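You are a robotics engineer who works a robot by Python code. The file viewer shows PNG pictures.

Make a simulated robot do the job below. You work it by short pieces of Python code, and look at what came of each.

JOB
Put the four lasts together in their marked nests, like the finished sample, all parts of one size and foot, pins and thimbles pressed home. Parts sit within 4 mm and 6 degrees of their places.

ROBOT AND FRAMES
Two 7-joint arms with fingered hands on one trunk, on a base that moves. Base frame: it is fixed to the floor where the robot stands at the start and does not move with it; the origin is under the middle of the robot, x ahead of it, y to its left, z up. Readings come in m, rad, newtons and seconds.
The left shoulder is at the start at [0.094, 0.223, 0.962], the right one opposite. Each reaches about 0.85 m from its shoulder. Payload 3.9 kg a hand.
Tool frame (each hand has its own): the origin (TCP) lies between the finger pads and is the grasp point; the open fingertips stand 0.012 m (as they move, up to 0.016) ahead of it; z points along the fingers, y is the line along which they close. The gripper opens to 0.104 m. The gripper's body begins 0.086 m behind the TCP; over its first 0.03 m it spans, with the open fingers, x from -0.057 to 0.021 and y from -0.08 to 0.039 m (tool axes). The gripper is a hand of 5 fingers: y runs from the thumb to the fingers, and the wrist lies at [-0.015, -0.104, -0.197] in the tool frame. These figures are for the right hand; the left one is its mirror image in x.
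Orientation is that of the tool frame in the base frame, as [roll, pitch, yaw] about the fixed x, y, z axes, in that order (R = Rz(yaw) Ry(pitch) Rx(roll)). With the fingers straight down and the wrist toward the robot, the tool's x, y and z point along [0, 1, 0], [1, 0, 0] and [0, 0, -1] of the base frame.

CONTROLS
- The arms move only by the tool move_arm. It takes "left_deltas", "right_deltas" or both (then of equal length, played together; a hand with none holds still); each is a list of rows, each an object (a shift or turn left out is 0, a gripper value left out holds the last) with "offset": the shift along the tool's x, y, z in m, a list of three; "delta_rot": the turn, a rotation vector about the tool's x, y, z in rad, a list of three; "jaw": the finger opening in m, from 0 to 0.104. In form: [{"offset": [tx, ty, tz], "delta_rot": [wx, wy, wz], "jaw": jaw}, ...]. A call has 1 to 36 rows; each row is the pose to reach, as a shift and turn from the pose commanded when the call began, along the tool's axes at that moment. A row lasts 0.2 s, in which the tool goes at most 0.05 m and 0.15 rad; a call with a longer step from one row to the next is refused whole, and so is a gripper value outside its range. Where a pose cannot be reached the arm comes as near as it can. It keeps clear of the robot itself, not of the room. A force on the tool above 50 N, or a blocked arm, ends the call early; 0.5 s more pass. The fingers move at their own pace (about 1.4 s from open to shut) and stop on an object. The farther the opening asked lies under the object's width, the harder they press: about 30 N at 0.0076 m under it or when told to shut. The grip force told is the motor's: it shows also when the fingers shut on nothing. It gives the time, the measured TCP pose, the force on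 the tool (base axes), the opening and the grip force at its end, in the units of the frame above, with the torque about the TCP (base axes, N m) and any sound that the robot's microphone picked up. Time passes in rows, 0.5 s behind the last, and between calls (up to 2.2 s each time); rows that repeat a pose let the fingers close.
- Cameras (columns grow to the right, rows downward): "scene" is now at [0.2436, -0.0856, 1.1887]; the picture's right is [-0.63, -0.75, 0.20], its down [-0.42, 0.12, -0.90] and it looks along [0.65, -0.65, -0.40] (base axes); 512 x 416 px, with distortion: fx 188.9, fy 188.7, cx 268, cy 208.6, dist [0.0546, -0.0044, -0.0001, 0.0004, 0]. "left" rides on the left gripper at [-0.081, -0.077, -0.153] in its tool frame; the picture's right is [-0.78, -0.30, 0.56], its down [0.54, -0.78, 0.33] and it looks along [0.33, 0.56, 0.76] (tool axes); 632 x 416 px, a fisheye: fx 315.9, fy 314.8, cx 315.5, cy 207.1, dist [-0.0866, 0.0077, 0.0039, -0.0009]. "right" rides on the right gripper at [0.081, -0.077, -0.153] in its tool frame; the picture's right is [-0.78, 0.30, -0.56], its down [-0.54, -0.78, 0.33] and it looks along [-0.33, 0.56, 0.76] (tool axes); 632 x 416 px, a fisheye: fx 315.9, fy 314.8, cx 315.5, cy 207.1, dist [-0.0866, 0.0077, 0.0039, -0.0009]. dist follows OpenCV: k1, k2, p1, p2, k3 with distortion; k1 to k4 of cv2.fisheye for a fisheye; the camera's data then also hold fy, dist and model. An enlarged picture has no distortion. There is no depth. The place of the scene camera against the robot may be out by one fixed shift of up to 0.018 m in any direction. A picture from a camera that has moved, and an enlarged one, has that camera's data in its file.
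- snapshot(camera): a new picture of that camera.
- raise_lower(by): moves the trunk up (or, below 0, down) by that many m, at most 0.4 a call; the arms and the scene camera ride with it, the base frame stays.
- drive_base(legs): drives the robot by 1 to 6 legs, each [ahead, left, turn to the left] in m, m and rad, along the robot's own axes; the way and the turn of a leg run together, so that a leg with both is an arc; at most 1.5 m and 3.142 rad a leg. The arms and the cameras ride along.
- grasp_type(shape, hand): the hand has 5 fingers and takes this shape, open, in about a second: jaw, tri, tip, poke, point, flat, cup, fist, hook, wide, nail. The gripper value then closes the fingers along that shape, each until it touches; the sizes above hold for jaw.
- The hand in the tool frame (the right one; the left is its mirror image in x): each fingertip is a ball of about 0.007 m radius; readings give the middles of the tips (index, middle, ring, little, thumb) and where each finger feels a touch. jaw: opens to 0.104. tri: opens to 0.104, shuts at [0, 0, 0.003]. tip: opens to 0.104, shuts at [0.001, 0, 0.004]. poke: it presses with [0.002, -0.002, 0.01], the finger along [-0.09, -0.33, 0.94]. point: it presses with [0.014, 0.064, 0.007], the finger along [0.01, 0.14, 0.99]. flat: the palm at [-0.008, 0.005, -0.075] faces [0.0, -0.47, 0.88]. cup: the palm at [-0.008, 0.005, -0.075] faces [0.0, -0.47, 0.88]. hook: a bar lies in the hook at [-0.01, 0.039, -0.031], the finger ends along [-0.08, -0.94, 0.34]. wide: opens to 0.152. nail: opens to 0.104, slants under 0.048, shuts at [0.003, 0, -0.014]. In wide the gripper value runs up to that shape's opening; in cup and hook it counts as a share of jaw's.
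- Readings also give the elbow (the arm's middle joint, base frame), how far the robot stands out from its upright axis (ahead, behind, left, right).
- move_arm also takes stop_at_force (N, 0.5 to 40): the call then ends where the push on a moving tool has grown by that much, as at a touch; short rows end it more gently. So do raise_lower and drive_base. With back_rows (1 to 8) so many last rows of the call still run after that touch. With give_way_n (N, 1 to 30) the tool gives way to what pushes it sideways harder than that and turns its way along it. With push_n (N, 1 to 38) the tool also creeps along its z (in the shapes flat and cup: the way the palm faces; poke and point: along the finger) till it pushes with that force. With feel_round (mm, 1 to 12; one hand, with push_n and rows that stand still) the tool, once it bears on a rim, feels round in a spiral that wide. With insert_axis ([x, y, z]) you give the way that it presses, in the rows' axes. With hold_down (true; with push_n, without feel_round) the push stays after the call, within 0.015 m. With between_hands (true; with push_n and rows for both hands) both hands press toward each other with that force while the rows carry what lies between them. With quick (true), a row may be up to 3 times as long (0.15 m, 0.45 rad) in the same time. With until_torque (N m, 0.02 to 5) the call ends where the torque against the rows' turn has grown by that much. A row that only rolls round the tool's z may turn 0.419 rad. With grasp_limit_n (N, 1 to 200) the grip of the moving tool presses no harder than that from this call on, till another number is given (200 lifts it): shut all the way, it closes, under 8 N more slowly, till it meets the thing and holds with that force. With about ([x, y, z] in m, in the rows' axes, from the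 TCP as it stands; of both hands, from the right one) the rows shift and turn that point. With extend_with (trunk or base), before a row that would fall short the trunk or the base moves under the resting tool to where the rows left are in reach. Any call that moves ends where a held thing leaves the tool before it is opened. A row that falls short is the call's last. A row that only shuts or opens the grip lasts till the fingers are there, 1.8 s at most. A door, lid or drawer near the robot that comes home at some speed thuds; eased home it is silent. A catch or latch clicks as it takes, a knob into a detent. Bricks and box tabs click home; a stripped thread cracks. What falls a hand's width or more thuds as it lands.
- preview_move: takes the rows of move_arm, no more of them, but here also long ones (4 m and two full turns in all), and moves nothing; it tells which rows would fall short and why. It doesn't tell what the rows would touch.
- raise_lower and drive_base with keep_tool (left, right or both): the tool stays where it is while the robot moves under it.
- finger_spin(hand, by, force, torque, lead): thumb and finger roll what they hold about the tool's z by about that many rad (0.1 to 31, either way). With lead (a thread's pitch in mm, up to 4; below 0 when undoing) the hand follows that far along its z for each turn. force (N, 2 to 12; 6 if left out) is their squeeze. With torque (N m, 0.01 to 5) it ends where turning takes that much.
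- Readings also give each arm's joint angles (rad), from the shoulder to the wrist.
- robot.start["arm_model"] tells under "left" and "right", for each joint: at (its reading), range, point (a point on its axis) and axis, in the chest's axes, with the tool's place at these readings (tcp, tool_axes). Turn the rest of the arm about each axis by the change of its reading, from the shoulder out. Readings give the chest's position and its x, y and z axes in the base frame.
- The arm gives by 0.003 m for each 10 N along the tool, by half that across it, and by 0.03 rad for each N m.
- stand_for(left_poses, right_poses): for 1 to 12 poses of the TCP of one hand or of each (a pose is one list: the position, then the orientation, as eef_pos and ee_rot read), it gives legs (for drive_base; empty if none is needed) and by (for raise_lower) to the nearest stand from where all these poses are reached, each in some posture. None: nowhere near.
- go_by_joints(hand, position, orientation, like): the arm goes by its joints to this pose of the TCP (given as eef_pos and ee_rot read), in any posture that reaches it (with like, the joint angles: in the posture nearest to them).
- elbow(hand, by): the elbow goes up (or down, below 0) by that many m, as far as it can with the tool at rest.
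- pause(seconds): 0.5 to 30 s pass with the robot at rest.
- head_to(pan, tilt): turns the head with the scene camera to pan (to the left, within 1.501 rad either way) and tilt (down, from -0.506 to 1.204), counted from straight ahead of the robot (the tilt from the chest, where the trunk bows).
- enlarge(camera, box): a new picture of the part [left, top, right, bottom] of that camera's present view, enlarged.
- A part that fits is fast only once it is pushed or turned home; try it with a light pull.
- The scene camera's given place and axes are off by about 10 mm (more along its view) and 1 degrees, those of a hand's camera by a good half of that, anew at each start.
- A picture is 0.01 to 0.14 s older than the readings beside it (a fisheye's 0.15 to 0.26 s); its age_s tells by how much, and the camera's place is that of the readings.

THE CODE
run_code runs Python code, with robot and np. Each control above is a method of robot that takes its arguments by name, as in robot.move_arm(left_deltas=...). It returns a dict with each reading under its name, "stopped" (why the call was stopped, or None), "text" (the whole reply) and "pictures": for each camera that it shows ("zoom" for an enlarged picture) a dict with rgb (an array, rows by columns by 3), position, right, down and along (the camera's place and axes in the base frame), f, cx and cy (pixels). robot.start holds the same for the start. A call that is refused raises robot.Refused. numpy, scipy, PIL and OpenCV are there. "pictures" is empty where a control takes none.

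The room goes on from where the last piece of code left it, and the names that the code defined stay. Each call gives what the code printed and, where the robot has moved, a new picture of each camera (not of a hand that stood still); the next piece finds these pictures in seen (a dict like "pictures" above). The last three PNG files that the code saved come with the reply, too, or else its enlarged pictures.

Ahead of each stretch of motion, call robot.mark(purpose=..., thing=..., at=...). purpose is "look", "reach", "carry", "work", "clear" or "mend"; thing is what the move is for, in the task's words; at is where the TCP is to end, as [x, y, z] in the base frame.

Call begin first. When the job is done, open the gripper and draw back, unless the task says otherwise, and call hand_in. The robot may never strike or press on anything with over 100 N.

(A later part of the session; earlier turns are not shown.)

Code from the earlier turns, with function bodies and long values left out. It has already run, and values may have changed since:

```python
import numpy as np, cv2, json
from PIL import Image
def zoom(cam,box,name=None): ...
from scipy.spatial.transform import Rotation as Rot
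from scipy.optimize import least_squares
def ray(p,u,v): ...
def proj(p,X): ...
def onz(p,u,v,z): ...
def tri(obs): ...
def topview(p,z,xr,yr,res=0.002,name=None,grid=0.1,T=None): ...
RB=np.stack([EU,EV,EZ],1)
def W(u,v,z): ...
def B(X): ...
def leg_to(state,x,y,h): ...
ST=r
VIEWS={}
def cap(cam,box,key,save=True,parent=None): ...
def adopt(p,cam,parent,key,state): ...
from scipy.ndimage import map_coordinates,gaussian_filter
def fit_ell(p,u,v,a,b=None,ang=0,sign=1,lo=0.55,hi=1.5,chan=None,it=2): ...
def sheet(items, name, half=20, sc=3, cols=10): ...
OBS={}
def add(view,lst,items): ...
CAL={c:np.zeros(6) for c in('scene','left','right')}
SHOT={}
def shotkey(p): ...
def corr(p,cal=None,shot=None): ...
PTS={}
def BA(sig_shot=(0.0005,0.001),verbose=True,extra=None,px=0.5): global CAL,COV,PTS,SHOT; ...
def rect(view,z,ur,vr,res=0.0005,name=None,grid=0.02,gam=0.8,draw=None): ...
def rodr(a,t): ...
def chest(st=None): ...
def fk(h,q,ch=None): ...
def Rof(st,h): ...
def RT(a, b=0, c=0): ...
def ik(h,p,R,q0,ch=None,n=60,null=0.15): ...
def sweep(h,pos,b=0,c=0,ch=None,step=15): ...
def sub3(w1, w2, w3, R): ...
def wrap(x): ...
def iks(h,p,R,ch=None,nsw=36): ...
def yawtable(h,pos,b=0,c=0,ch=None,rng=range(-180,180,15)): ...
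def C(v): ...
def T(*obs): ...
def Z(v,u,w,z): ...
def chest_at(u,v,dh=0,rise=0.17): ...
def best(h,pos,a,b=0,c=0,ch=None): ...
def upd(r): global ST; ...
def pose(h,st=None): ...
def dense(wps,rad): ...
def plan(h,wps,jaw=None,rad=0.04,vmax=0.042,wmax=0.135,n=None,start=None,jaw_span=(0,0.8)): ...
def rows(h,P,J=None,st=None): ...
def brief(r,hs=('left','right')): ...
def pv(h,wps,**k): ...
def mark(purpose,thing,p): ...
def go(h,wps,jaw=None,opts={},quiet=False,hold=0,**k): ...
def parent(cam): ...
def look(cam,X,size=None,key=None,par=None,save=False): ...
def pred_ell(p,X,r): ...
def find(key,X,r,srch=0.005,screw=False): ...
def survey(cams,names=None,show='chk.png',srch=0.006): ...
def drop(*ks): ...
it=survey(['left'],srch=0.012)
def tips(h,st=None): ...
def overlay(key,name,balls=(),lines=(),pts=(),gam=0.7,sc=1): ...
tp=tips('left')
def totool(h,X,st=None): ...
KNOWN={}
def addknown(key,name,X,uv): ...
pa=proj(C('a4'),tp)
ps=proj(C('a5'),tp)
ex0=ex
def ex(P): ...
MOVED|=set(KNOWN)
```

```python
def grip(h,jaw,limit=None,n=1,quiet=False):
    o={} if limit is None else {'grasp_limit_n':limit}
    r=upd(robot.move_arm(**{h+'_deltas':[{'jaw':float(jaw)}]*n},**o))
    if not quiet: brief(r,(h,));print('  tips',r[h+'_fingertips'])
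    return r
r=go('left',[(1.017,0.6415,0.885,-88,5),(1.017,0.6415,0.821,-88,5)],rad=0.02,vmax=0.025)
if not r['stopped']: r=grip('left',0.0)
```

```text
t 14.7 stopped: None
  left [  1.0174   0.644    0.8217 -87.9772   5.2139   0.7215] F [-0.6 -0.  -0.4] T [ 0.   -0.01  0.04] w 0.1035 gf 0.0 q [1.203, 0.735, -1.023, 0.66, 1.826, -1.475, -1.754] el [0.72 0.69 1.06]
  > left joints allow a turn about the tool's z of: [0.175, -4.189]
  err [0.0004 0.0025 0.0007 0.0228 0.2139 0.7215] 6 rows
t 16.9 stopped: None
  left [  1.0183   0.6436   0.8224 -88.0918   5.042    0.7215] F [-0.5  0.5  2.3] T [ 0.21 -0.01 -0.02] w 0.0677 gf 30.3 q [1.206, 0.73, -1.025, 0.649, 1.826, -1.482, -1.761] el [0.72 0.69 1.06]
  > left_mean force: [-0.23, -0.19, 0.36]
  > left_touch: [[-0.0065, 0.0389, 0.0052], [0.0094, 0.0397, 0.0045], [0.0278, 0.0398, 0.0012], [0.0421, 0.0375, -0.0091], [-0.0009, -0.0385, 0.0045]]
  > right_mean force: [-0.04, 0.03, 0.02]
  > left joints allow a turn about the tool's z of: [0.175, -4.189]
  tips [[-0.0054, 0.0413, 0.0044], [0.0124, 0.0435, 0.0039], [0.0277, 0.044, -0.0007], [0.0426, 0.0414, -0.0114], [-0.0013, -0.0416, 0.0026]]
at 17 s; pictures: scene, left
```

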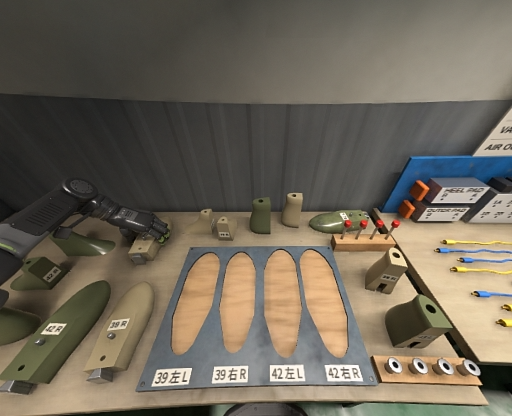

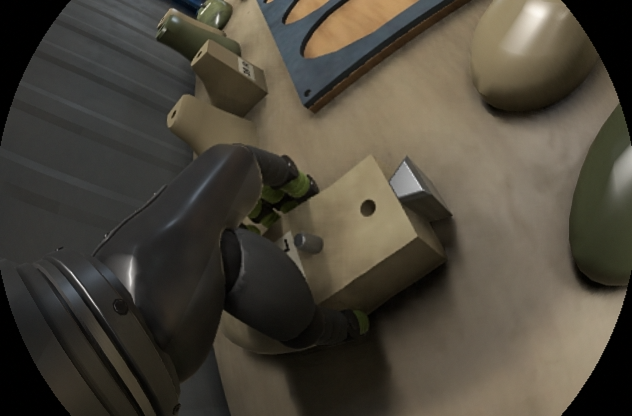

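```python
MOVED.add('f39L')
ZT=0.798;ZB=0.8148
NEST={}
par=parent('scene')
from scipy import ndimage as ndi
for n,vc in(('39L',0.443),('39R',0.333),('42L',0.213),('42R',0.104)):
    pts=[]
    for uc in(0.75,0.84,0.93):
        k=look('scene',W(uc,vc,ZB),size=80,par=par);res=0.00025;ur=(uc-0.062,uc+0.062);vr=(vc-0.056,vc+0.056)
        im=rect(k,ZB,ur,vr,res=res,grid=0,gam=1).astype(float);im=gaussian_filter(im,(1,1,0))
        blue=(im[...,2]-im[...,0]>4)&(im.mean(2)>0)
        ref=np.median(im[blue].mean(1));blue&=im.mean(2)>0.7*ref
        ins=ndi.binary_opening(~blue&(im.mean(2)>0),iterations=2);lab,_=ndi.label(ins);ins=lab==lab[lab.shape[0]//2,lab.shape[1]//2]
        ed=ins&~ndi.binary_erosion(ins,border_value=1)&ndi.binary_dilation(blue,iterations=2)
        r_,c_=np.where(ed);q=np.stack([ur[1]-r_*res,vr[1]-c_*res],1)
        pts.append(q[(np.abs(q[:,0]-uc)<0.046)|((q[:,0]-0.84)*np.sign(uc-0.84)>0.09)])
    q=np.concatenate(pts);q=q[(q[:,0]>0.695)&(q[:,0]<0.99)];NEST[n]=q
    print(n,'u',q[:,0].min().round(4),q[:,0].max().round(4),'v',[np.round([q[np.abs(q[:,0]-u)<0.001,1].min(),q[np.abs(q[:,0]-u)<0.001,1].max()],4) for u in(0.72,0.73,0.75,0.77,0.82,0.86,0.89,0.95)])
I=np.zeros((640,1000,3),np.uint8)
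for q in NEST.values():I[((1.0-q[:,0])/0.0005).astype(int),((0.52-q[:,1])/0.0005).astype(int)]=255
Image.fromarray(I).save('t1.png')
cap('left',[270,130,470,330],'g1')
look('scene',W(1.1,0.21,0.86),size=90,key='a6',save=True,par=par)
```

```text
39L u 0.711 0.9752 v [array([0.428 , 0.4642]), array([0.4215, 0.471 ]), array([0.415 , 0.4778]), array([0.4082, 0.4838]), array([0.3968, 0.4882]), array([0.3962, 0.4878]), array([0.3958, 0.4875]), array([0.404, 0.471])]
39R u 0.7095 0.9745 v [array([0.3115, 0.3502]), array([0.3052, 0.3555]), array([0.2985, 0.3618]), array([0.2918, 0.368 ]), array([0.287 , 0.3785]), array([0.2868, 0.3783]), array([0.2865, 0.3783]), array([0.303 , 0.3688])]
42L u 0.695 0.9832 v [array([0.19 , 0.244]), array([0.1868, 0.2468]), array([0.18  , 0.2533]), array([0.1733, 0.2595]), array([0.1635, 0.262 ]), array([0.1632, 0.2615]), array([0.163 , 0.2615]), array([0.1695, 0.2475])]
42R u 0.6978 0.9825 v [array([0.0738, 0.128 ]), array([0.0705, 0.1312]), array([0.0638, 0.1375]), array([0.057 , 0.1442]), array([0.0543, 0.1525]), array([0.054, 0.152]), array([0.0535, 0.1518]), array([0.0668, 0.1445])]
at 17 s; pictures: t1.png, g1.png, a6.png
```

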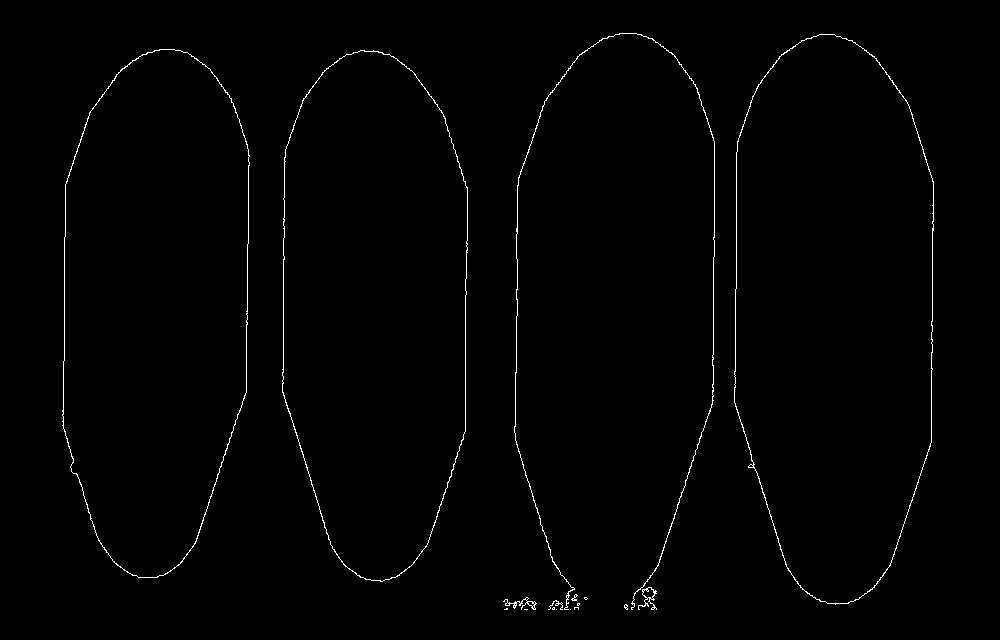

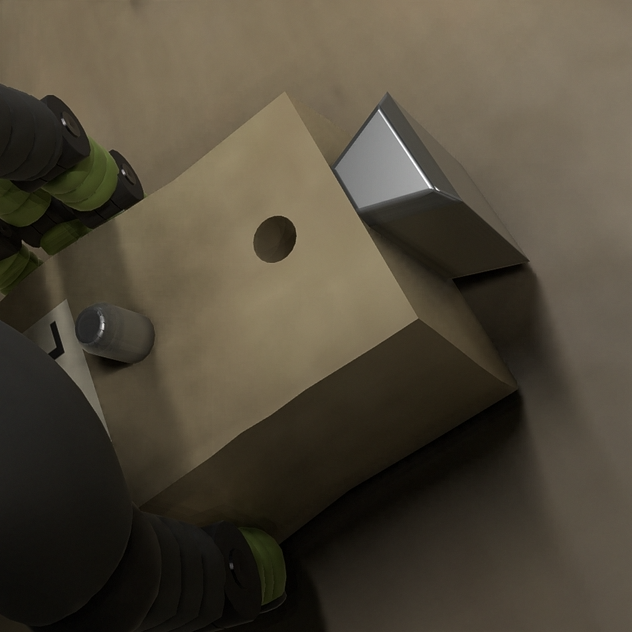

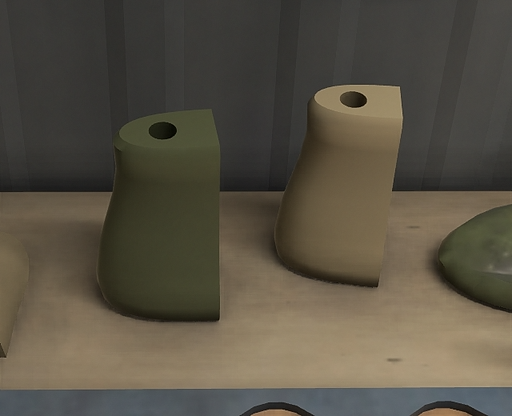

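```python
def corner_refine(key,u,v,w=5):
    g=np.sqrt(VIEWS[key]['rgb'].astype(np.float32).mean(2));c=np.array([[[u,v]]],np.float32)
    cv2.cornerSubPix(g,c,(w,w),(-1,-1),(3,50,0.01));return float(c[0,0,0]),float(c[0,0,1])
for nm,c1,c2,hole,sil in(('42R',(212,110),(218,141),'h42R',[(98,270),(99,250),(101,295),(113,146)]),('39L',(400,86),(401,115),'h39L',[(274,240),(276,260),(309,100)])):
    a=Z('a6',*c1,0.933);b=Z('a6',*c2,0.933);d=(a-b)/np.linalg.norm(a-b);n=np.array([-d[1],d[0],0]);m=(a+b)/2;hl=B(PTS[hole])
    print(nm,a,b,'w',np.linalg.norm(a-b),'hole s',(hl-m)@n,'t',(hl-m)@d,'heading',np.degrees(np.arctan2(-n[1],-n[0])))
    for u,v in sil:
        o,r_=ray(C('a6'),u,v);o=B(o);r_=B(r_);X=o+r_*((hl-o)@d)/(r_@d);print('  back',(X-m)@n,X[2]-ZT)
e=fit_ell(VIEWS['g1'],275,239,21,24);print(e)
for nm,uv in(('hole',e[:2]),('cR',(285,93)),('cL',(417,318))):print(nm,Z('g1',*uv,0.844))
print('peg',Z('g1',91,326,0.858),'bl',Z('g1',519,389,0.80),'ten',Z('g1',388,93,0.839),Z('g1',462,200,0.839),Z('g1',529,262,0.80))
```

```text
42R [1.1099 0.2416 0.933 ] [1.0806 0.239  0.933 ] w 0.02949170593589996 hole s 0.03173903790778175 t -0.00048779076320742254 heading -84.93249609480786
  back 0.07501839275312382 0.02016350996426053
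  back 0.07340985894723116 0.03852922716665752
  back 0.07428895236418964 -0.004016414931397594
  back 0.06067354036802799 0.1244019495101425
39L [1.1332 0.1242 0.933 ] [1.104  0.1283 0.933 ] w 0.029416455741871392 hole s 0.02920053279740312 t -0.001446726566026651 heading -98.0422256603861
  back 0.07028411424508187 0.007844927060177365
  back 0.06780975343506161 -0.011597721262310068
  back 0.05541537516873217 0.13075243124858726
(274.3267822265625, 238.86871337890625, 20.30776596069336, 24.416685104370117, 29.714500427246094)
hole [0.9735 0.6409 0.844 ]
cR [0.9594 0.6154 0.844 ]
cL [0.9575 0.6672 0.844 ]
peg [1.0083 0.6427 0.858 ] bl [0.9572 0.6728 0.8   ] ten [0.944  0.6258 0.839 ] [0.943  0.6516 0.839 ] [0.9432 0.6519 0.8   ]
at 17 s; pictures: none, as the robot has not moved
```

```python
PHI=-0.46;ZN=0.810
GOAL={'39L':(0.7835,0.4460),'39R':(0.7822,0.3299),'42L':(0.7766,0.2164),'42R':(0.7757,0.1004)}
def TP(u,v,z,phi,rx=0,ry=0):
    M=np.eye(4);M[:3,:3]=RB@Rot.from_euler('ZYX',[phi,ry,rx],degrees=True).as_matrix();M[:3,3]=W(u,v,z);return M
def unTP(M):
    e=Rot.from_matrix(RB.T@M[:3,:3]).as_euler('ZYX',degrees=True);return np.concatenate([B(M[:3,3]),[e[0],e[2],e[1]]])
def TT(h,st=None):
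    st=st or ST;M=np.eye(4);M[:3,:3]=Rof(st,h);M[:3,3]=st[h+'_eef_pos'];return M
def topose(M,aref):
    a,b,c=Rot.from_matrix(RT(0).T@M[:3,:3]).as_euler('ZYX',degrees=True);a=aref+(-a-aref+180)%360-180
    return np.concatenate([B(M[:3,3]),[a,b,c]])
def up(p,dz,du=0,dv=0): q=np.array(p,float).copy();q[2]+=dz;q[0]+=du;q[1]+=dv;return q
HOLD=np.linalg.inv(TT('left'))@TP(0.9585,0.6413,ZT,2.1)
tg=topose(TP(*GOAL['39L'],ZN,PHI)@np.linalg.inv(HOLD),-90);print(tg)
mark('carry','forepart 39L',tg)
p0=pose('left')
r=go('left',[up(p0,0.075,-0.005),(0.90,0.56,0.905,-89,5,0.7),up(tg,0.065),up(tg,0.03)],rad=0.04,vmax=0.032)
cap('left',[270,130,470,330],'g2')
look('scene',W(0.85,0.44,0.85),size=170,key='a7',save=True)
```

```text
[  0.8434   0.4456   0.8344 -90.6518   5.042    0.7215]
t 20.0 stopped: None
  left [  0.8421   0.4448   0.8637 -90.8993   4.9847   0.6069] F [ 0.5 -0.1 -5.9] T [-0.01  0.06 -0.01] w 0.0639 gf 30.2 q [1.03, 1.07, -1.126, 1.976, 1.686, -1.084, -0.855] el [0.63 0.76 1.06]
  > left_touch: [[-0.0066, 0.0383, 0.0054], [0.0097, 0.0402, 0.0044], [0.027, 0.0395, 0.0008], -, [-0.0004, -0.0369, 0.0034]]
  > left joints allow a turn about the tool's z of: [2.793, -2.094]
  err [-0.0013 -0.0008 -0.0007 -0.2475 -0.0573 -0.1146] 13 rows
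at 20 s; pictures: scene, left, g2.png, a7.png
```

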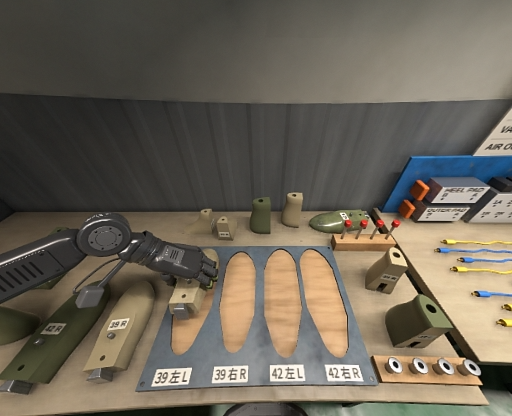

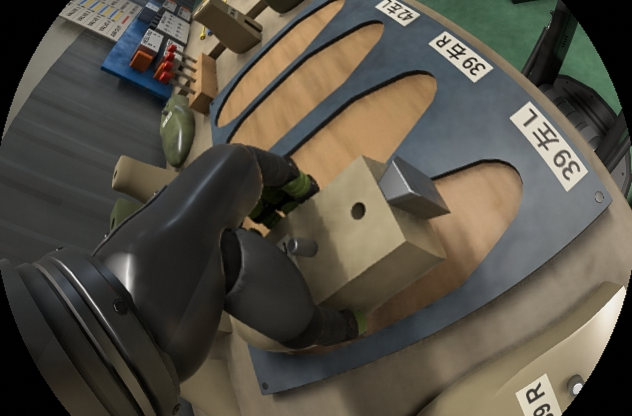

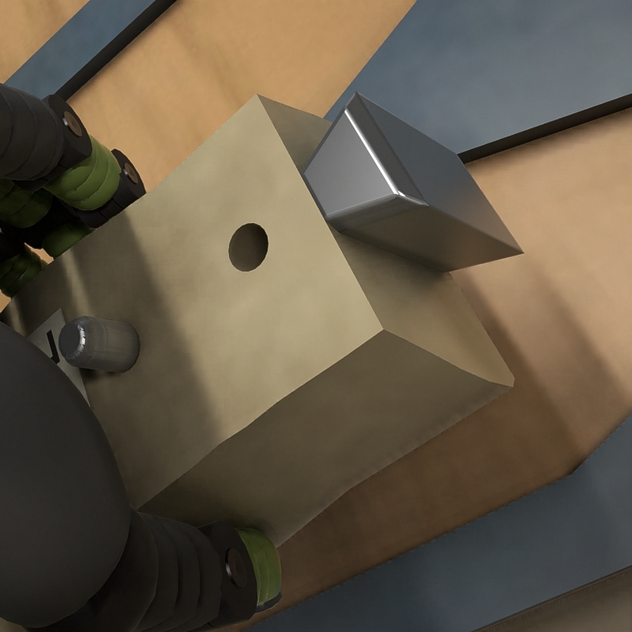

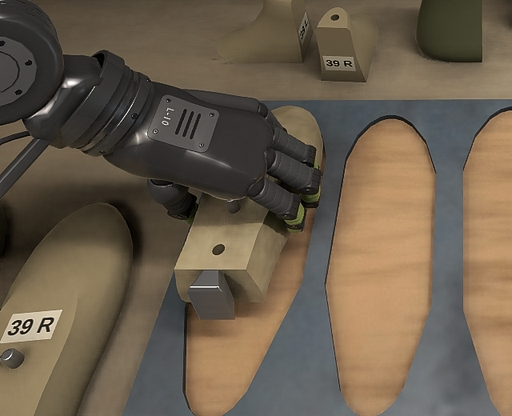

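```python
def pnp(obs,M0,prior=None,verbose=True):
    # obs: (view,(u,v),model point)
    R=[ray(C(v),*uv[:2]) for v,uv,m in obs];O=np.array([r[0] for r in R]);D=np.array([r[1] for r in R]);Mp=np.array([m for v,uv,m in obs],float)
    wt=np.array([0.5 if VIEWS[v]['cam']=='scene' else 1.0 for v,uv,m in obs])
    def mk(x):
        M=np.eye(4);M[:3,:3]=Rot.from_rotvec(x[3:]).as_matrix();M[:3,3]=x[:3];return M0@M
    def res(x):
        M=mk(x);X=Mp@M[:3,:3].T+M[:3,3];r=(np.cross(X-O,D)*wt[:,None]/0.0003).ravel()
        return np.concatenate([r,x/np.array(prior or [0.02]*3+[0.3]*3)])
    s=least_squares(res,np.zeros(6),x_scale=0.001,loss='soft_l1',f_scale=2);M=mk(s.x)
    if verbose:
        X=Mp@M[:3,:3].T+M[:3,3];print('pose',unTP(M),'res mm',np.round(np.linalg.norm(np.cross(X-O,D),axis=1)*1000,1),'sd',np.sqrt(np.diag(np.linalg.inv(s.jac.T@s.jac))))
    return M
M1=TP(0.9585,0.6413,ZT,2.1)
def mod(view,uv,M,z=None,s=None):
    o,d=ray(C(view),*uv[:2]);Mi=np.linalg.inv(M);o=Mi[:3,:3]@o+Mi[:3,3];d=Mi[:3,:3]@d
    return o+d*((z-o[2])/d[2] if z is not None else (s-o[0])/d[0])
m39L={'hole':mod('g1',e,M1,z=0.046),'cR':mod('g1',(285,93),M1,z=0.046),'cL':mod('g1',(417,318),M1,z=0.046),'peg':mod('g1',(91,326),M1,z=0.060),'bL':mod('g1',(519,389),M1,s=0),'tB':mod('g1',(529,262),M1,s=-0.015),'tR':mod('g1',(388,93),M1,s=-0.015)}
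for k,v in m39L.items():print(k,v)
e2=fit_ell(VIEWS['g2'],248,247,19,24,20)
ob=[('g2',e2,m39L['hole']),('g2',(258,94),m39L['cR']),('g2',(383,330),m39L['cL']),('g2',(73,343),m39L['peg']),('g2',(513,386),m39L['bL']),('g2',(523,253),m39L['tB']),('g2',(357,92),m39L['tR'])]
M2=pnp(ob,TT('left')@HOLD)
look('scene',M2[:3,3]+[0,0,0.03],size=70,key='a8',save=True)
print(proj(C('a8'),[(M2@np.r_[m,1])[:3] for m in m39L.values()]))
print(unTP(TT('left')@HOLD))
it=survey(['left','scene'],srch=0.005)
```

```text
hole [ 0.015 -0.001  0.046]
cR [-0.0001 -0.026   0.046 ]
cL [-0.0001  0.0259  0.046 ]
peg [ 0.0498 -0.0004  0.06  ]
bL [0.     0.0313 0.0008]
tB [-0.015   0.0115  0.003 ]
tR [-0.015  -0.0153  0.0406]
pose [ 0.78    0.4467  0.8457 -1.4523 -0.7986  6.4547] res mm [0.1 0.4 0.1 0.3 0.3 0.1 0.3] sd [0.0003 0.0004 0.0005 0.0086 0.008  0.0073]
[[268.489  127.329 ]
 [333.2559 174.3616]
 [161.2006 174.6581]
 [294.4861   1.9965]
 [186.2663 251.2068]
 [228.2868 296.5897]
 [284.8694 233.3871]]
[ 0.7822  0.4454  0.8394 -0.7176 -0.114   0.0577]
at 20 s; pictures: a8.png, chk.png
```

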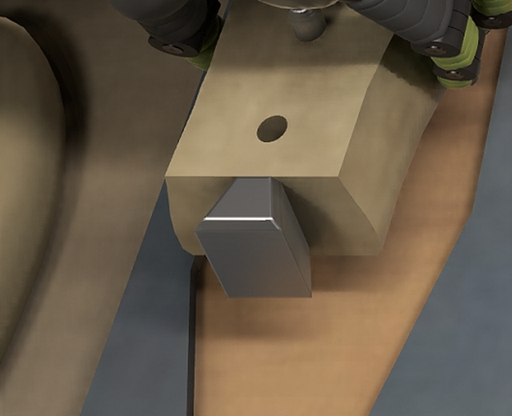

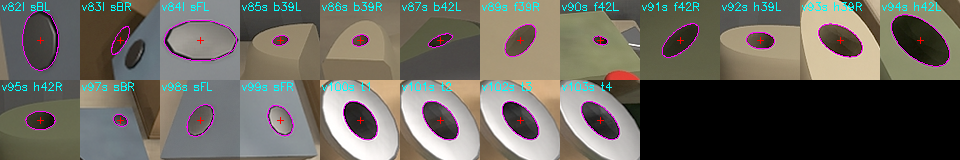

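```python
SC=['sFL','sFR','sBL','sBR'];SC0=np.array([B(PTS[n]) for n in SC]);GOAL0=dict(GOAL);PHI0=PHI
def regoal():
    global PHI,ZB,ZN,ZT
    S=np.array([B(PTS[n]) for n in SC]);a=SC0[:,0]+1j*SC0[:,1];b=S[:,0]+1j*S[:,1];k=np.vdot(a-a.mean(),b-b.mean())/np.vdot(a-a.mean(),a-a.mean())
    for n,g in GOAL0.items():z=b.mean()+k*(g[0]+1j*g[1]-a.mean());GOAL[n]=(float(z.real),float(z.imag))
    PHI=PHI0+np.degrees(np.angle(k));dz=S[:,2].mean()-SC0[:,2].mean();ZB=0.8148+dz;ZN=0.810+dz;ZT=0.798+dz
    print('GOAL',{k:np.round(v,4) for k,v in GOAL.items()},'PHI',round(PHI,2),'dz',round(dz,4),'scale',abs(k))
drop('v83','v87','v92','v93')
e3=fit_ell(VIEWS['a8'],272,128,16,12,-35)
for nm,a_,b_ in(('x1hole',e2,e3),('x1cR',(258,94),(338,176)),('x1cL',(383,330),(165,177)),('x1tB',(523,253),(228,297))):
    OBS[('g2',nm)]=a_;OBS[('a8',nm)]=b_;MOVED.add(nm)
BA(extra=ex,verbose='short');regoal()
ob2=ob+[('a8',e3,m39L['hole']),('a8',(338,176),m39L['cR']),('a8',(165,177),m39L['cL']),('a8',(228,297),m39L['tB'])]
M2=pnp(ob2,M2)
HOLD=np.linalg.inv(TT('left'))@M2
tg=topose(TP(*GOAL['39L'],ZN,PHI)@np.linalg.inv(HOLD),-90);print(tg,pose('left'))
```

```text
cost 84.82258094512608 n 155 median 0.3262521592886832 0.00010666695545629363
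scene [-0.0048 -0.0002  0.0236 -0.0142  0.0177 -0.0023] [0.002  0.0052 0.0021 0.001  0.0014 0.0011]
left [-0.006   0.0016 -0.0004  0.0002 -0.0091  0.0001] [0.0006 0.0006 0.001  0.0011 0.0009 0.0014]
right [-0.0009 -0.0084 -0.0013  0.0129 -0.0052 -0.0001] [0.0012 0.0009 0.0011 0.0013 0.0011 0.0014]
shift [ 0.0021 -0.0018 -0.0061] base [-0.0027 -0.0005 -0.0006]
left [ 0.2  0.5 -0.3  0.8  0.4  0.6]; left [-0.8  0.4  0.2  0.8  1.1 -1.5]; left [ 0.4 -0.4 -1.3 -0.6  1.2 -0.7]; left [-0.8 -0.4  0.7 -0.6  0.8  1. ]; left [ 0.5  0.6  0.8 -1.7  0.2  0.4]; right [ 0.  -0.2  0.2 -0.2 -0.8  0.1]; right [-0.7  0.5  0.3  0.7  0.5 -0.1]; right [ 0.9 -0.4 -0.4 -0.  -0.3  0.2]; scene [-0.4 -0.4 -0.9  0.4  1.9 -0.9]; scene [ 0.   0.1  0.3 -0.1 -0.3  0. ]; scene [ 0.3 -0.3  0.1 -0.2 -0.4  0.1]; scene [ 0.   0.1  0.3 -0.3 -0.6 -0. ]; scene [ 0.1  0.   0.2 -0.  -0.6  0.1]; 
outliers [('v82', 'sBL', np.float64(42.1))]
GOAL {'39L': array([0.7842, 0.4465]), '39R': array([0.7828, 0.3304]), '42L': array([0.777, 0.217]), '42R': array([0.776, 0.101])} PHI -0.54 dz -0.0003 scale 0.9997890663000893
pose [ 0.78    0.4456  0.8473 -1.4427 -0.7286  6.4418] res mm [0.1 0.4 0.2 0.5 0.5 0.2 0.4 0.3 0.1 0.2 1.4] sd [0.0003 0.0003 0.0003 0.008  0.0076 0.0072]
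[  0.844    0.4464   0.833  -90.1326  11.4323   1.288 ] [  0.8421   0.4448   0.8637 -90.8993   4.9847   0.6069]
at 20 s; pictures: none, as the robot has not moved
```

```python
cap('left',None,'a9',save=False)
nl=[np.array([W(u,v,ZB) for u,v in NEST[n][::40]]) for n in NEST]
overlay('a9','t1.png',pts=[PTS[n] for n in SC]+[x for l in nl for x in l],sc=2)
overlay('v82','t2.png',pts=[PTS['sBL']]);print(OBS[('v82','sBL')],proj(C('v82'),PTS['sBL']),VIEWS['v82']['f'])
print(VIEWS['g2']['pp'],VIEWS['v82']['pp'],VIEWS['a9']['pp'])
```

```text
(np.float64(365.7372265187198), np.float64(310.46287985128515), 17.9597110748291, 29.80372428894043, 179.0254669189453) [[346.2134 335.7229]] 1636.9
[ 0.8926 -0.1921  1.01  ] [ 0.8926 -0.1921  1.01  ] [ 0.8926 -0.1921  1.01  ]
at 20 s; pictures: t1.png, t2.png
```

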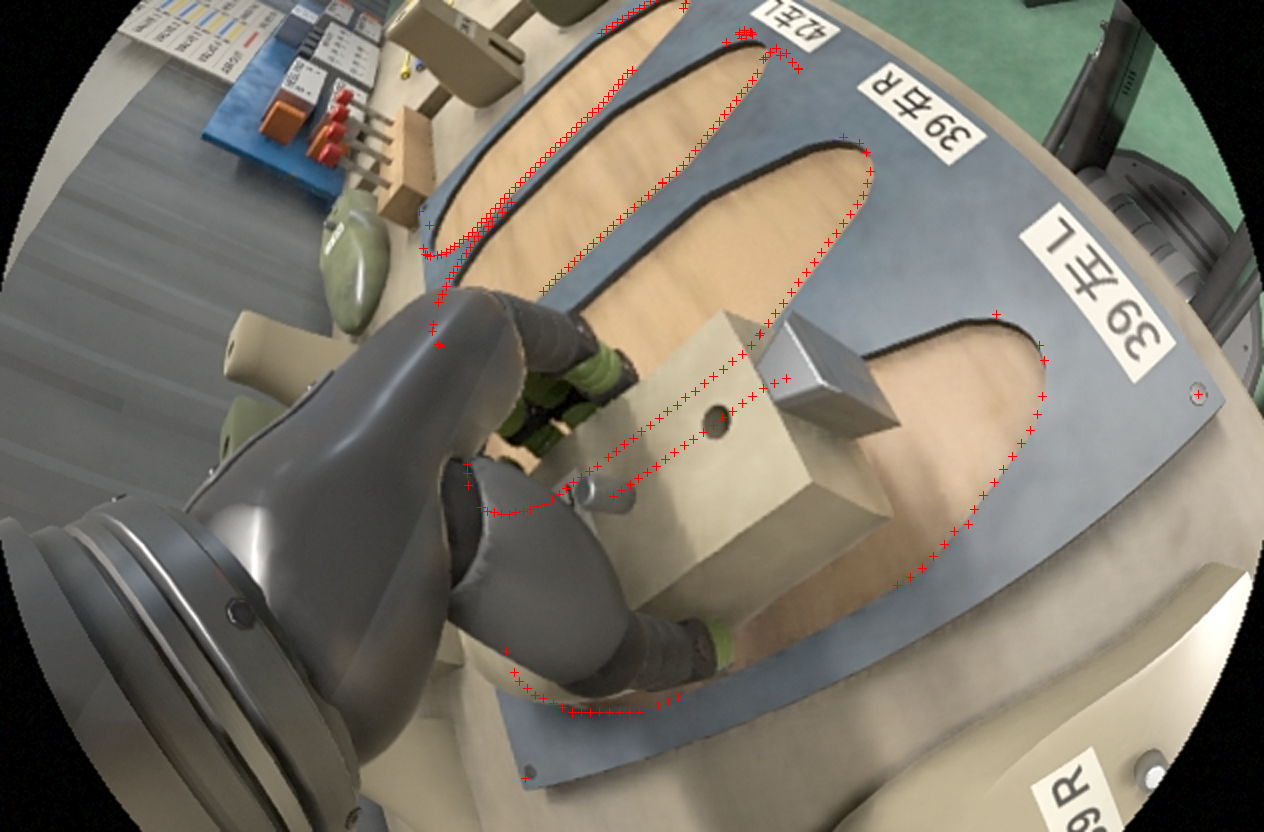

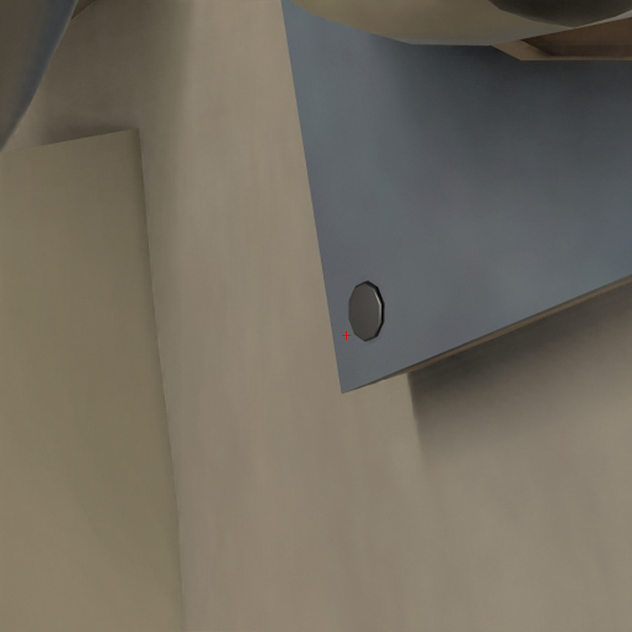

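```python
def standkey(p):
    return tuple(np.round(np.array(p['state']['robot x, y, heading'])/[0.01,0.01,0.02]).astype(int))
STAND={}
def corr(p,cal=None,shot=None):
    cal=cal or CAL;c=cal[p['cam']]
    R0=p['pR'];dR=R0@Rot.from_rotvec(c[3:]).as_matrix()@np.linalg.inv(R0);pos=p['pp']+R0@c[:3]
    if p['cam']=='scene':
        pos=pos+Rot.from_euler('z',p['state']['robot x, y, heading'][2]).apply(cal['shift'])
    s=(shot if shot is not None else SHOT).get(shotkey(p))
    if s is not None:
        pos=pos+s[:3];dR=Rot.from_rotvec(s[3:]).as_matrix()@dR
    b=STAND.get(standof(p))
    if b is not None:
        c0=np.r_[p['state']['robot x, y, heading'][:2],0];Rb=Rot.from_euler('z',b[2]).as_matrix();pos=Rb@(pos-c0)+c0+[b[0],b[1],0];dR=Rb@dR
    q=dict(p);q['position']=pos
    for k in('right','down','along'):q[k]=dR@p[k]
    return q
STIMES=[0.1,7.5]
def standof(p): return int(np.searchsorted(STIMES,p['state']['clock']))
from scipy.sparse import lil_matrix
def BA(sig_shot=(0.0005,0.001),verbose='short',extra=None,px=0.5,rob=4.0,sig_stand=(0.004,0.004,0.004)):
    global CAL,SHOT,PTS,STAND,BASE_RES
    obs=[(v,n,e) for (v,n),e in OBS.items()]
    sk={v:shotkey(VIEWS[v]) for v,n,e in obs};cnt={}
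    for v,n,e in obs:cnt.setdefault(n,set()).add(sk[v])
    names=sorted(n for n in cnt if len(cnt[n])>=2 or n in KNOWN);obs=[o for o in obs if o[1] in names]
    shots=sorted({sk[v] for v,n,e in obs});si={s:i for i,s in enumerate(shots)};ni={n:i for i,n in enumerate(names)}
    X0=np.array([KNOWN[n] if n in KNOWN else PTS[n] if n in PTS else tri([(corr(VIEWS[v]),e[0],e[1]) for v,n2,e in obs if n2==n])[0] for n in names])
    D=[];SG=[]
    for v,n,e in obs:
        p=VIEWS[v];o,d=ray(p,e[0],e[1]);D.append(np.linalg.solve(p['pR'],d))
        o,d2=ray(p,e[0]+1,e[1]);o,d3=ray(p,e[0],e[1]+1);k=1 if len(e)>2 else 3
        SG.append(np.sqrt((k*px*max(np.linalg.norm(d2-d),np.linalg.norm(d3-d)))**2+0.0002**2+(0.00012*k/np.linalg.norm(X0[ni[n]]-o))**2))
    D=np.array(D);D/=np.linalg.norm(D,axis=1)[:,None];SG=np.array(SG)
    PR=np.array([VIEWS[v]['pR'] for v,n,e in obs]);PP=np.array([VIEWS[v]['pp'] for v,n,e in obs])
    ci=np.array([('scene','left','right').index(VIEWS[v]['cam']) for v,n,e in obs]);SI=np.array([si[sk[v]] for v,n,e in obs]);NI=np.array([ni[n] for v,n,e in obs])
    BP=np.array([VIEWS[v]['state']['robot x, y, heading'] for v,n,e in obs]);C0=BP*[1,1,0]
    HR=Rot.from_euler('z',BP[:,2:]).as_matrix()*(ci==0)[:,None,None]
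    TI=np.array([standof(VIEWS[v]) for v,n,e in obs]);nb=len(STIMES);ns=len(shots);o1=21+3*nb;o2=o1+6*ns
    def res(x,raw=False):
        c=x[:18].reshape(3,6);sh=x[18:21];b=np.vstack([x[21:o1].reshape(nb,3),np.zeros(3)]);S=x[o1:o2].reshape(ns,6);X=x[o2:].reshape(-1,3)
        d=np.einsum('nij,nj->ni',PR,Rot.from_rotvec(c[ci,3:]).apply(D));d=d+np.cross(S[SI,3:],d)
        o=PP+np.einsum('nij,nj->ni',PR,c[ci,:3])+HR@sh+S[SI,:3]
        wz=b[TI]*[0,0,1];o=o+np.cross(wz,o-C0)+b[TI]*[1,1,0];d=d+np.cross(wz,d)
        w=X[NI]-o;L=np.linalg.norm(w,axis=1);r=np.cross(w/L[:,None],d)
        if raw:return np.linalg.norm(r,axis=1)/SG,np.linalg.norm(r,axis=1)*L
        rn=np.linalg.norm(r,axis=1)/SG;wt=np.sqrt(2/(np.sqrt(1+(rn/rob)**2)+1))
        pri=[c[0,:3]/0.008,c[0,3:]/0.014,c[1:,:3].ravel()/0.004,c[1:,3:].ravel()/0.008,sh/0.008,(b[:nb]/sig_stand).ravel(),(S[:,:3]/sig_shot[0]).ravel(),(S[:,3:]/sig_shot[1]).ravel()]
        if extra: pri.append(np.array(extra({n:X[i] for n,i in ni.items()})))
        return np.concatenate([(r/SG[:,None]*wt[:,None]).ravel()]+pri)
    x=np.concatenate([CAL['scene'],CAL['left'],CAL['right'],CAL['shift'],np.zeros(3*nb),np.array([SHOT.get(s,np.zeros(6)) for s in shots]).ravel(),X0.ravel()])
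    for k in range(6):
        r0=res(x);J=np.empty((len(r0),len(x)))
        for j in range(len(x)):
            y=x.copy();y[j]+=1e-7;J[:,j]=(res(y)-r0)/1e-7
        A=J.T@J;dx=-np.linalg.solve(A,J.T@r0);x=x+dx
        if np.abs(dx).max()<2e-5:break
    sd=np.sqrt(np.diag(np.linalg.inv(A)))
    CAL={'scene':x[:6],'left':x[6:12],'right':x[12:18],'shift':x[18:21]};SHOT={k:x[o1+6*i:o1+6+6*i] for k,i in si.items()};STAND={i:x[21+3*i:24+3*i] for i in range(nb)}
    X=x[o2:].reshape(-1,3);PTS.update({n:X[i] for n,i in ni.items()});rn,mm=res(x,True)
    if verbose:
        print('cost',round(0.5*np.sum(res(x)**2),1),'n',len(obs),'median',np.median(rn).round(2),np.median(mm).round(5))
        for i,k in enumerate(('scene','left','right')):print(k,CAL[k],sd[6*i:6*i+6])
        print('shift',CAL['shift'],'stands',STAND)
        if verbose!='short':
            for k,v in SHOT.items():print(k[0],np.round(v*1000,1),end='; ')
            print()
            for n,i in ni.items():print(n,B(X[i]),sd[o2+3*i:o2+3+3*i])
        print('outliers',[(obs[i][0],obs[i][1],round(float(rn[i]),1)) for i in np.where(rn>3)[0]])
print(find('v83',PTS['sBR'],0.0038,0.012,True))
k=look('left',PTS['sBR'],size=50,key='a10',save=True)
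BA(extra=ex,verbose=True);regoal()
```

```text
(np.float64(385.8070633124556), np.float64(350.63243253320627), 7.582181453704834, 16.085840225219727, 27.2435359954834)
cost 81.9 n 155 median 0.39 0.00013
scene [-0.0054 -0.0007  0.0232 -0.0166  0.0175 -0.002 ] [0.002  0.0053 0.0021 0.0009 0.0016 0.0012]
left [-0.0052  0.0004 -0.003  -0.002  -0.0106  0.0011] [0.0007 0.0007 0.0011 0.0011 0.001  0.0015]
right [ 0.0026 -0.0067 -0.0022  0.0129 -0.0067 -0.0006] [0.0013 0.0009 0.0012 0.0015 0.0012 0.0015]
shift [ 0.0007 -0.0037 -0.0039] stands {0: array([-0.0063,  0.0037, -0.0015]), 1: array([-0.0013,  0.0012, -0.0013])}
left [ 0.3  0.6 -0.2  0.3 -0.3  0.5]; left [-0.5 -0.   0.2 -0.1  1.2 -0.8]; left [-0.  -0.4 -1.3 -1.1  2.4 -1.5]; left [-0.6 -0.3  1.2 -2.  -1.2  2.3]; left [ 0.8  0.5  0.1 -1.4 -0.1 -0.5]; right [ 0.  -0.2  0.3  0.1 -1.  -0.1]; right [-0.1  0.2  0.2  0.3  0.3  0.5]; right [ 0.3 -0.1 -0.4  0.4  0.3 -0.2]; scene [-0.4 -0.4 -0.9 -0.   1.6 -0.7]; scene [ 0.6 -0.2  0.3 -0.4 -0.8  1. ]; scene [ 0.1 -0.1  0.2  0.1 -0.3 -0.3]; scene [-0.1  0.2  0.4  0.1 -0.4 -0.6]; scene [ 0.   0.   0.   0.  -0.1  0.1]; 
b39L [1.0917 0.4632 0.8863] [0.0006 0.0005 0.001 ]
b39R [1.0501 0.3968 0.8863] [0.0005 0.0005 0.001 ]
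b42L [1.0124 0.8664 0.8867] [0.0013 0.001  0.0011]
b42R [0.9059 0.8565 0.8867] [0.0011 0.001  0.0011]
f39L [0.9722 0.6411 0.8433] [0.0005 0.0006 0.001 ]
f39R [0.707  0.5837 0.8433] [0.0008 0.0007 0.001 ]
f42L [ 1.114  -0.1046  0.843 ] [0.001 0.001 0.001]
f42R [0.7023 0.7231 0.8431] [0.001  0.0009 0.001 ]
h39L [1.1208 0.1535 0.9326] [0.0007 0.0006 0.001 ]
h39R [ 0.8724 -0.0676  0.9326] [0.0009 0.001  0.001 ]
h42L [ 0.7491 -0.0657  0.9327] [0.0009 0.0011 0.001 ]
h42R [1.0915 0.2704 0.9327] [0.0006 0.0005 0.001 ]
k_i0 [0.9997 0.5747 0.9167] [0.0005 0.0007 0.0008]
k_m0 [1.0169 0.5743 0.9159] [0.0005 0.0007 0.0008]
sBL [0.9873 0.4978 0.8137] [0.0005 0.0005 0.001 ]
sBR [0.983  0.0432 0.8136] [0.0007 0.0008 0.001 ]
sFL [0.6687 0.502  0.8138] [0.0008 0.0007 0.001 ]
sFR [0.6639 0.0462 0.8138] [0.0009 0.001  0.001 ]
t1 [0.6795 0.0039 0.8462] [0.0009 0.001  0.001 ]
t2 [ 0.679  -0.0445  0.8461] [0.0009 0.0011 0.001 ]
t3 [ 0.6785 -0.0928  0.8461] [0.001  0.0012 0.001 ]
t4 [ 0.6781 -0.1412  0.8462] [0.0011 0.0012 0.001 ]
x1cL [0.7846 0.472  0.8923] [0.0007 0.0007 0.0013]
x1cR [0.783  0.4197 0.8933] [0.0007 0.0007 0.0012]
x1hole [0.799  0.4447 0.8916] [0.0006 0.0006 0.001 ]
x1tB [0.7643 0.4583 0.853 ] [0.0007 0.0007 0.0014]
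outliers []
GOAL {'39L': array([0.7823, 0.4463]), '39R': array([0.7807, 0.3296]), '42L': array([0.7749, 0.2155]), '42R': array([0.7738, 0.0989])} PHI -0.57 dz -0.0012 scale 1.0051791659527056
at 20 s; pictures: a10.png
```

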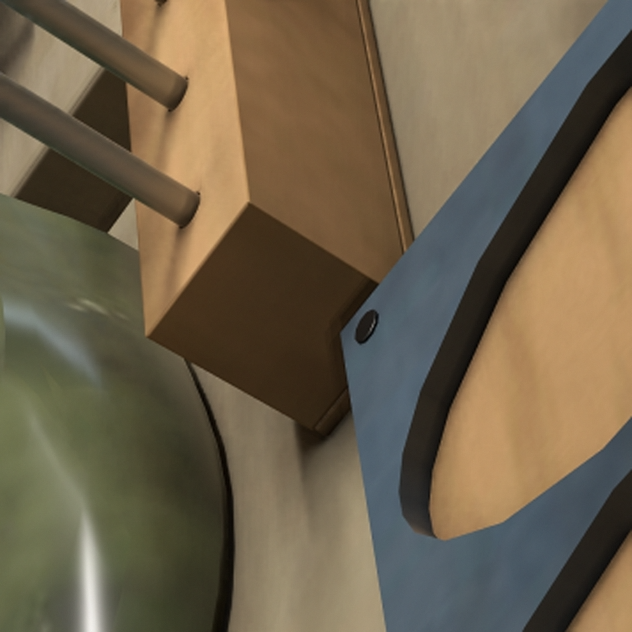

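```python
OBS[('a10','sBR')]=fit_ell(VIEWS['a10'],367,327,9,17,25)
LAB={'39L':(0.4385+0.0075,0.677),'39R':(0.3255+0.005,0.676),'42L':(0.2115+0.004,0.675),'42R':(0.0975+0.002,0.674)}
def edge_line(p,A,Bp,inward,srch,g,fr=(0.1,0.9),n=20,sign=1):
    # A,Bp: 3D ends of an edge; inward: 3D unit vector to the bright side. Returns edge pixels
    t=np.linspace(*fr,n)[:,None];s=np.linspace(-srch,srch,81);out=[]
    for X in A+(Bp-A)*t:
        uv=proj(p,X+np.outer(s,inward))
        if uv.min()<2 or uv[:,0].max()>g.shape[1]-3 or uv[:,1].max()>g.shape[0]-3:continue
        val=map_coordinates(g,[uv[:,1],uv[:,0]],order=3);d=sign*np.gradient(val)
        if sign==0:d=np.abs(np.gradient(val))
        d=ndi.gaussian_filter1d(d,1);i=int(np.argmax(d>0.6*d.max()))
        while i<80 and d[i+1]>d[i]:i+=1
        if 0<i<80 and d.max()>0:
            o=0.5*(d[i-1]-d[i+1])/(d[i-1]-2*d[i]+d[i+1]-1e-12);out.append(uv[i]+o*(uv[i+1]-uv[i-1])/2)
    return np.array(out)
def robline(q,tol=0.5):
    if len(q)<8:return None
    best=None
    for i in range(len(q)):
        for j in range(i+3,len(q)):
            d=q[j]-q[i];nn=np.array([-d[1],d[0]])/np.linalg.norm(d);k=np.abs((q-q[i])@nn)<tol*1.5
            if best is None or k.sum()>best.sum():best=k
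    if best.sum()<max(7,0.6*len(q)):return None
    m=q[best].mean(0);nn=np.linalg.svd(q[best]-m)[2][1];return np.r_[nn,-nn@m]
LC={}
for n,(v,u) in LAB.items():
    for i,(du,dv) in enumerate([(-1,1),(-1,-1),(1,-1),(1,1)]):LC['L%s_%d'%(n,i)]=W(u+du*0.012,v+dv*0.0355,ZB)
def label_obs(key,n,srch=0.004):
    p=C(key);g=gaussian_filter(p['rgb'][...,0].astype(float),0.7);Q=[PTS.get('L%s_%d'%(n,i),LC['L%s_%d'%(n,i)]) for i in range(4)];c=np.mean(Q,0);ls=[]
    for i in range(4):
        A,Bp=Q[i],Q[(i+1)%4];inw=c-(A+Bp)/2;ls.append(robline(edge_line(p,A,Bp,inw/np.linalg.norm(inw),srch,g,fr=(0.15,0.85))))
    out=[]
    for i in range(4):
        if ls[i] is None or ls[i-1] is None:continue
        x=np.cross(ls[i],ls[i-1]);x=x[:2]/x[2];nm='L%s_%d'%(n,i)
        if not(3<x[0]<g.shape[1]-3 and 3<x[1]<g.shape[0]-3):continue
        if np.linalg.norm(onz(p,*x,ZB)-Q[i])>srch*1.5:continue
        OBS[(key,nm)]=(x[0],x[1],0.1,0.1,0);MOVED.add(nm);out.append((VIEWS[key],OBS[(key,nm)],key+nm))
    return out
def labels(cams,srch=0.004):
    it=[]
    for cam in cams:
        par=parent(cam)
        for n,(v,u) in LAB.items():
            X=W(u,v,ZB);d=X-par['position'];L=np.linalg.norm(d)
            if np.degrees(np.arccos(d@par['along']/L))>58:continue
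            k=look(cam,X,size=int(np.clip(0.11/L*par['f'],60,170)),par=par)
            if k:it+=label_obs(k,n,srch)
    return it
it=labels(['scene','left'],0.005)
for k in('s1f','l1c','l0b','r0a','r0b'):
    for n in LAB: it+=label_obs(k,n,0.005)
sheet(it,'chk.png',half=13,sc=3,cols=14)
for it_ in range(1):BA(extra=ex,verbose=True)
```

```text
cost 118.3 n 252 median 0.35 0.00013
scene [-0.0055 -0.0005  0.0231 -0.0156  0.0169 -0.0026] [0.002  0.0052 0.0021 0.0009 0.0015 0.0012]
left [-0.0054  0.0007 -0.0031 -0.0018 -0.011  -0.001 ] [0.0006 0.0007 0.001  0.0011 0.0009 0.0014]
right [ 0.0027 -0.0066 -0.0022  0.0138 -0.0066 -0.0011] [0.0012 0.0009 0.0012 0.0014 0.0011 0.0015]
shift [ 0.0005 -0.0039 -0.004 ] stands {0: array([-0.006 ,  0.004 , -0.0023]), 1: array([-0.0012,  0.0013, -0.0019])}
left [ 0.3  0.7 -0.6  0.5  0.4 -0.2]; left [-0.5  0.1  0.2  0.1  1.1 -1.5]; left [-0.2 -0.5 -1.1 -0.6  2.2 -2.6]; left [-0.6 -0.4  1.6 -2.8  0.5  5.7]; left [ 0.7  0.5 -0.  -0.8 -0.3 -1.4]; right [-0.  -0.2  0.1 -0.1 -0.8  0.3]; right [-0.   0.2  0.3  0.2  0.1  0.6]; right [ 0.3 -0.1 -0.3  0.4  0.2 -0.7]; scene [-0.4 -0.4 -1.   0.1  1.7 -0.4]; scene [ 0.5 -0.2  0.2 -0.4 -0.8  1.3]; scene [ 0.1  0.   0.2  0.  -0.3 -0.6]; scene [-0.   0.2  0.5  0.2 -0.3 -1. ]; scene [ 0.  -0.   0.  -0.1 -0.1 -0. ]; 
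L39L_0 [0.6644 0.483  0.8144] [0.0007 0.0007 0.001 ]
L39L_1 [0.6637 0.4125 0.8143] [0.0007 0.0007 0.001 ]
L39L_2 [0.6879 0.4122 0.8144] [0.0007 0.0007 0.001 ]
L39L_3 [0.6886 0.4827 0.8145] [0.0007 0.0007 0.001 ]
L39R_0 [0.6633 0.3673 0.8142] [0.0007 0.0007 0.001 ]
L39R_1 [0.6625 0.2967 0.8141] [0.0007 0.0008 0.001 ]
L39R_2 [0.6867 0.2965 0.8142] [0.0007 0.0007 0.001 ]
L39R_3 [0.6874 0.3671 0.8142] [0.0007 0.0007 0.001 ]
L42L_0 [0.662  0.2514 0.814 ] [0.0007 0.0008 0.001 ]
L42L_1 [0.6613 0.1807 0.8141] [0.0008 0.0008 0.001 ]
L42L_2 [0.6855 0.1805 0.8141] [0.0007 0.0008 0.001 ]
L42L_3 [0.6862 0.2512 0.8141] [0.0007 0.0008 0.001 ]
L42R_0 [0.6608 0.1356 0.8143] [0.0008 0.0009 0.0011]
L42R_1 [0.6602 0.0649 0.814 ] [0.0008 0.001  0.0011]
L42R_2 [0.6845 0.0647 0.8141] [0.0008 0.0009 0.0011]
L42R_3 [0.6851 0.1353 0.8144] [0.0008 0.0009 0.0011]
b39L [1.0919 0.4634 0.8864] [0.0005 0.0005 0.001 ]
b39R [1.0503 0.397  0.8864] [0.0004 0.0005 0.0009]
b42L [1.0122 0.8666 0.8868] [0.0013 0.001  0.0011]
b42R [0.9056 0.8565 0.8868] [0.0011 0.001  0.0011]
f39L [0.9722 0.6412 0.8434] [0.0005 0.0006 0.001 ]
f39R [0.7068 0.5835 0.8434] [0.0008 0.0007 0.001 ]
f42L [ 1.1144 -0.1046  0.8432] [0.001 0.001 0.001]
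f42R [0.702  0.7227 0.8433] [0.0009 0.0009 0.001 ]
h39L [1.1212 0.1536 0.9326] [0.0007 0.0006 0.001 ]
h39R [ 0.8726 -0.0677  0.9326] [0.0008 0.0009 0.001 ]
h42L [ 0.7493 -0.0658  0.9328] [0.0009 0.001  0.001 ]
h42R [1.0918 0.2706 0.9328] [0.0005 0.0005 0.001 ]
k_i0 [0.9998 0.5749 0.9167] [0.0005 0.0007 0.0008]
k_m0 [1.017  0.5745 0.9159] [0.0005 0.0007 0.0008]
sBL [0.9873 0.4982 0.814 ] [0.0004 0.0005 0.001 ]
sBR [0.9831 0.0432 0.8139] [0.0007 0.0007 0.001 ]
sFL [0.6686 0.5015 0.814 ] [0.0007 0.0007 0.001 ]
sFR [0.664  0.0462 0.814 ] [0.0008 0.001  0.001 ]
t1 [0.6797 0.0038 0.8461] [0.0009 0.001  0.001 ]
t2 [ 0.6793 -0.0446  0.8461] [0.0009 0.0011 0.001 ]
t3 [ 0.6788 -0.093   0.8461] [0.001  0.0011 0.001 ]
t4 [ 0.6783 -0.1413  0.8461] [0.001  0.0012 0.001 ]
x1cL [0.7849 0.4719 0.8925] [0.0007 0.0007 0.0013]
x1cR [0.7835 0.4195 0.8938] [0.0007 0.0007 0.0012]
x1hole [0.7995 0.4446 0.892 ] [0.0006 0.0006 0.001 ]
x1tB [0.7645 0.458  0.8534] [0.0007 0.0007 0.0014]
outliers [('a8', 'x1hole', 5.2)]
at 20 s; pictures: chk.png
```

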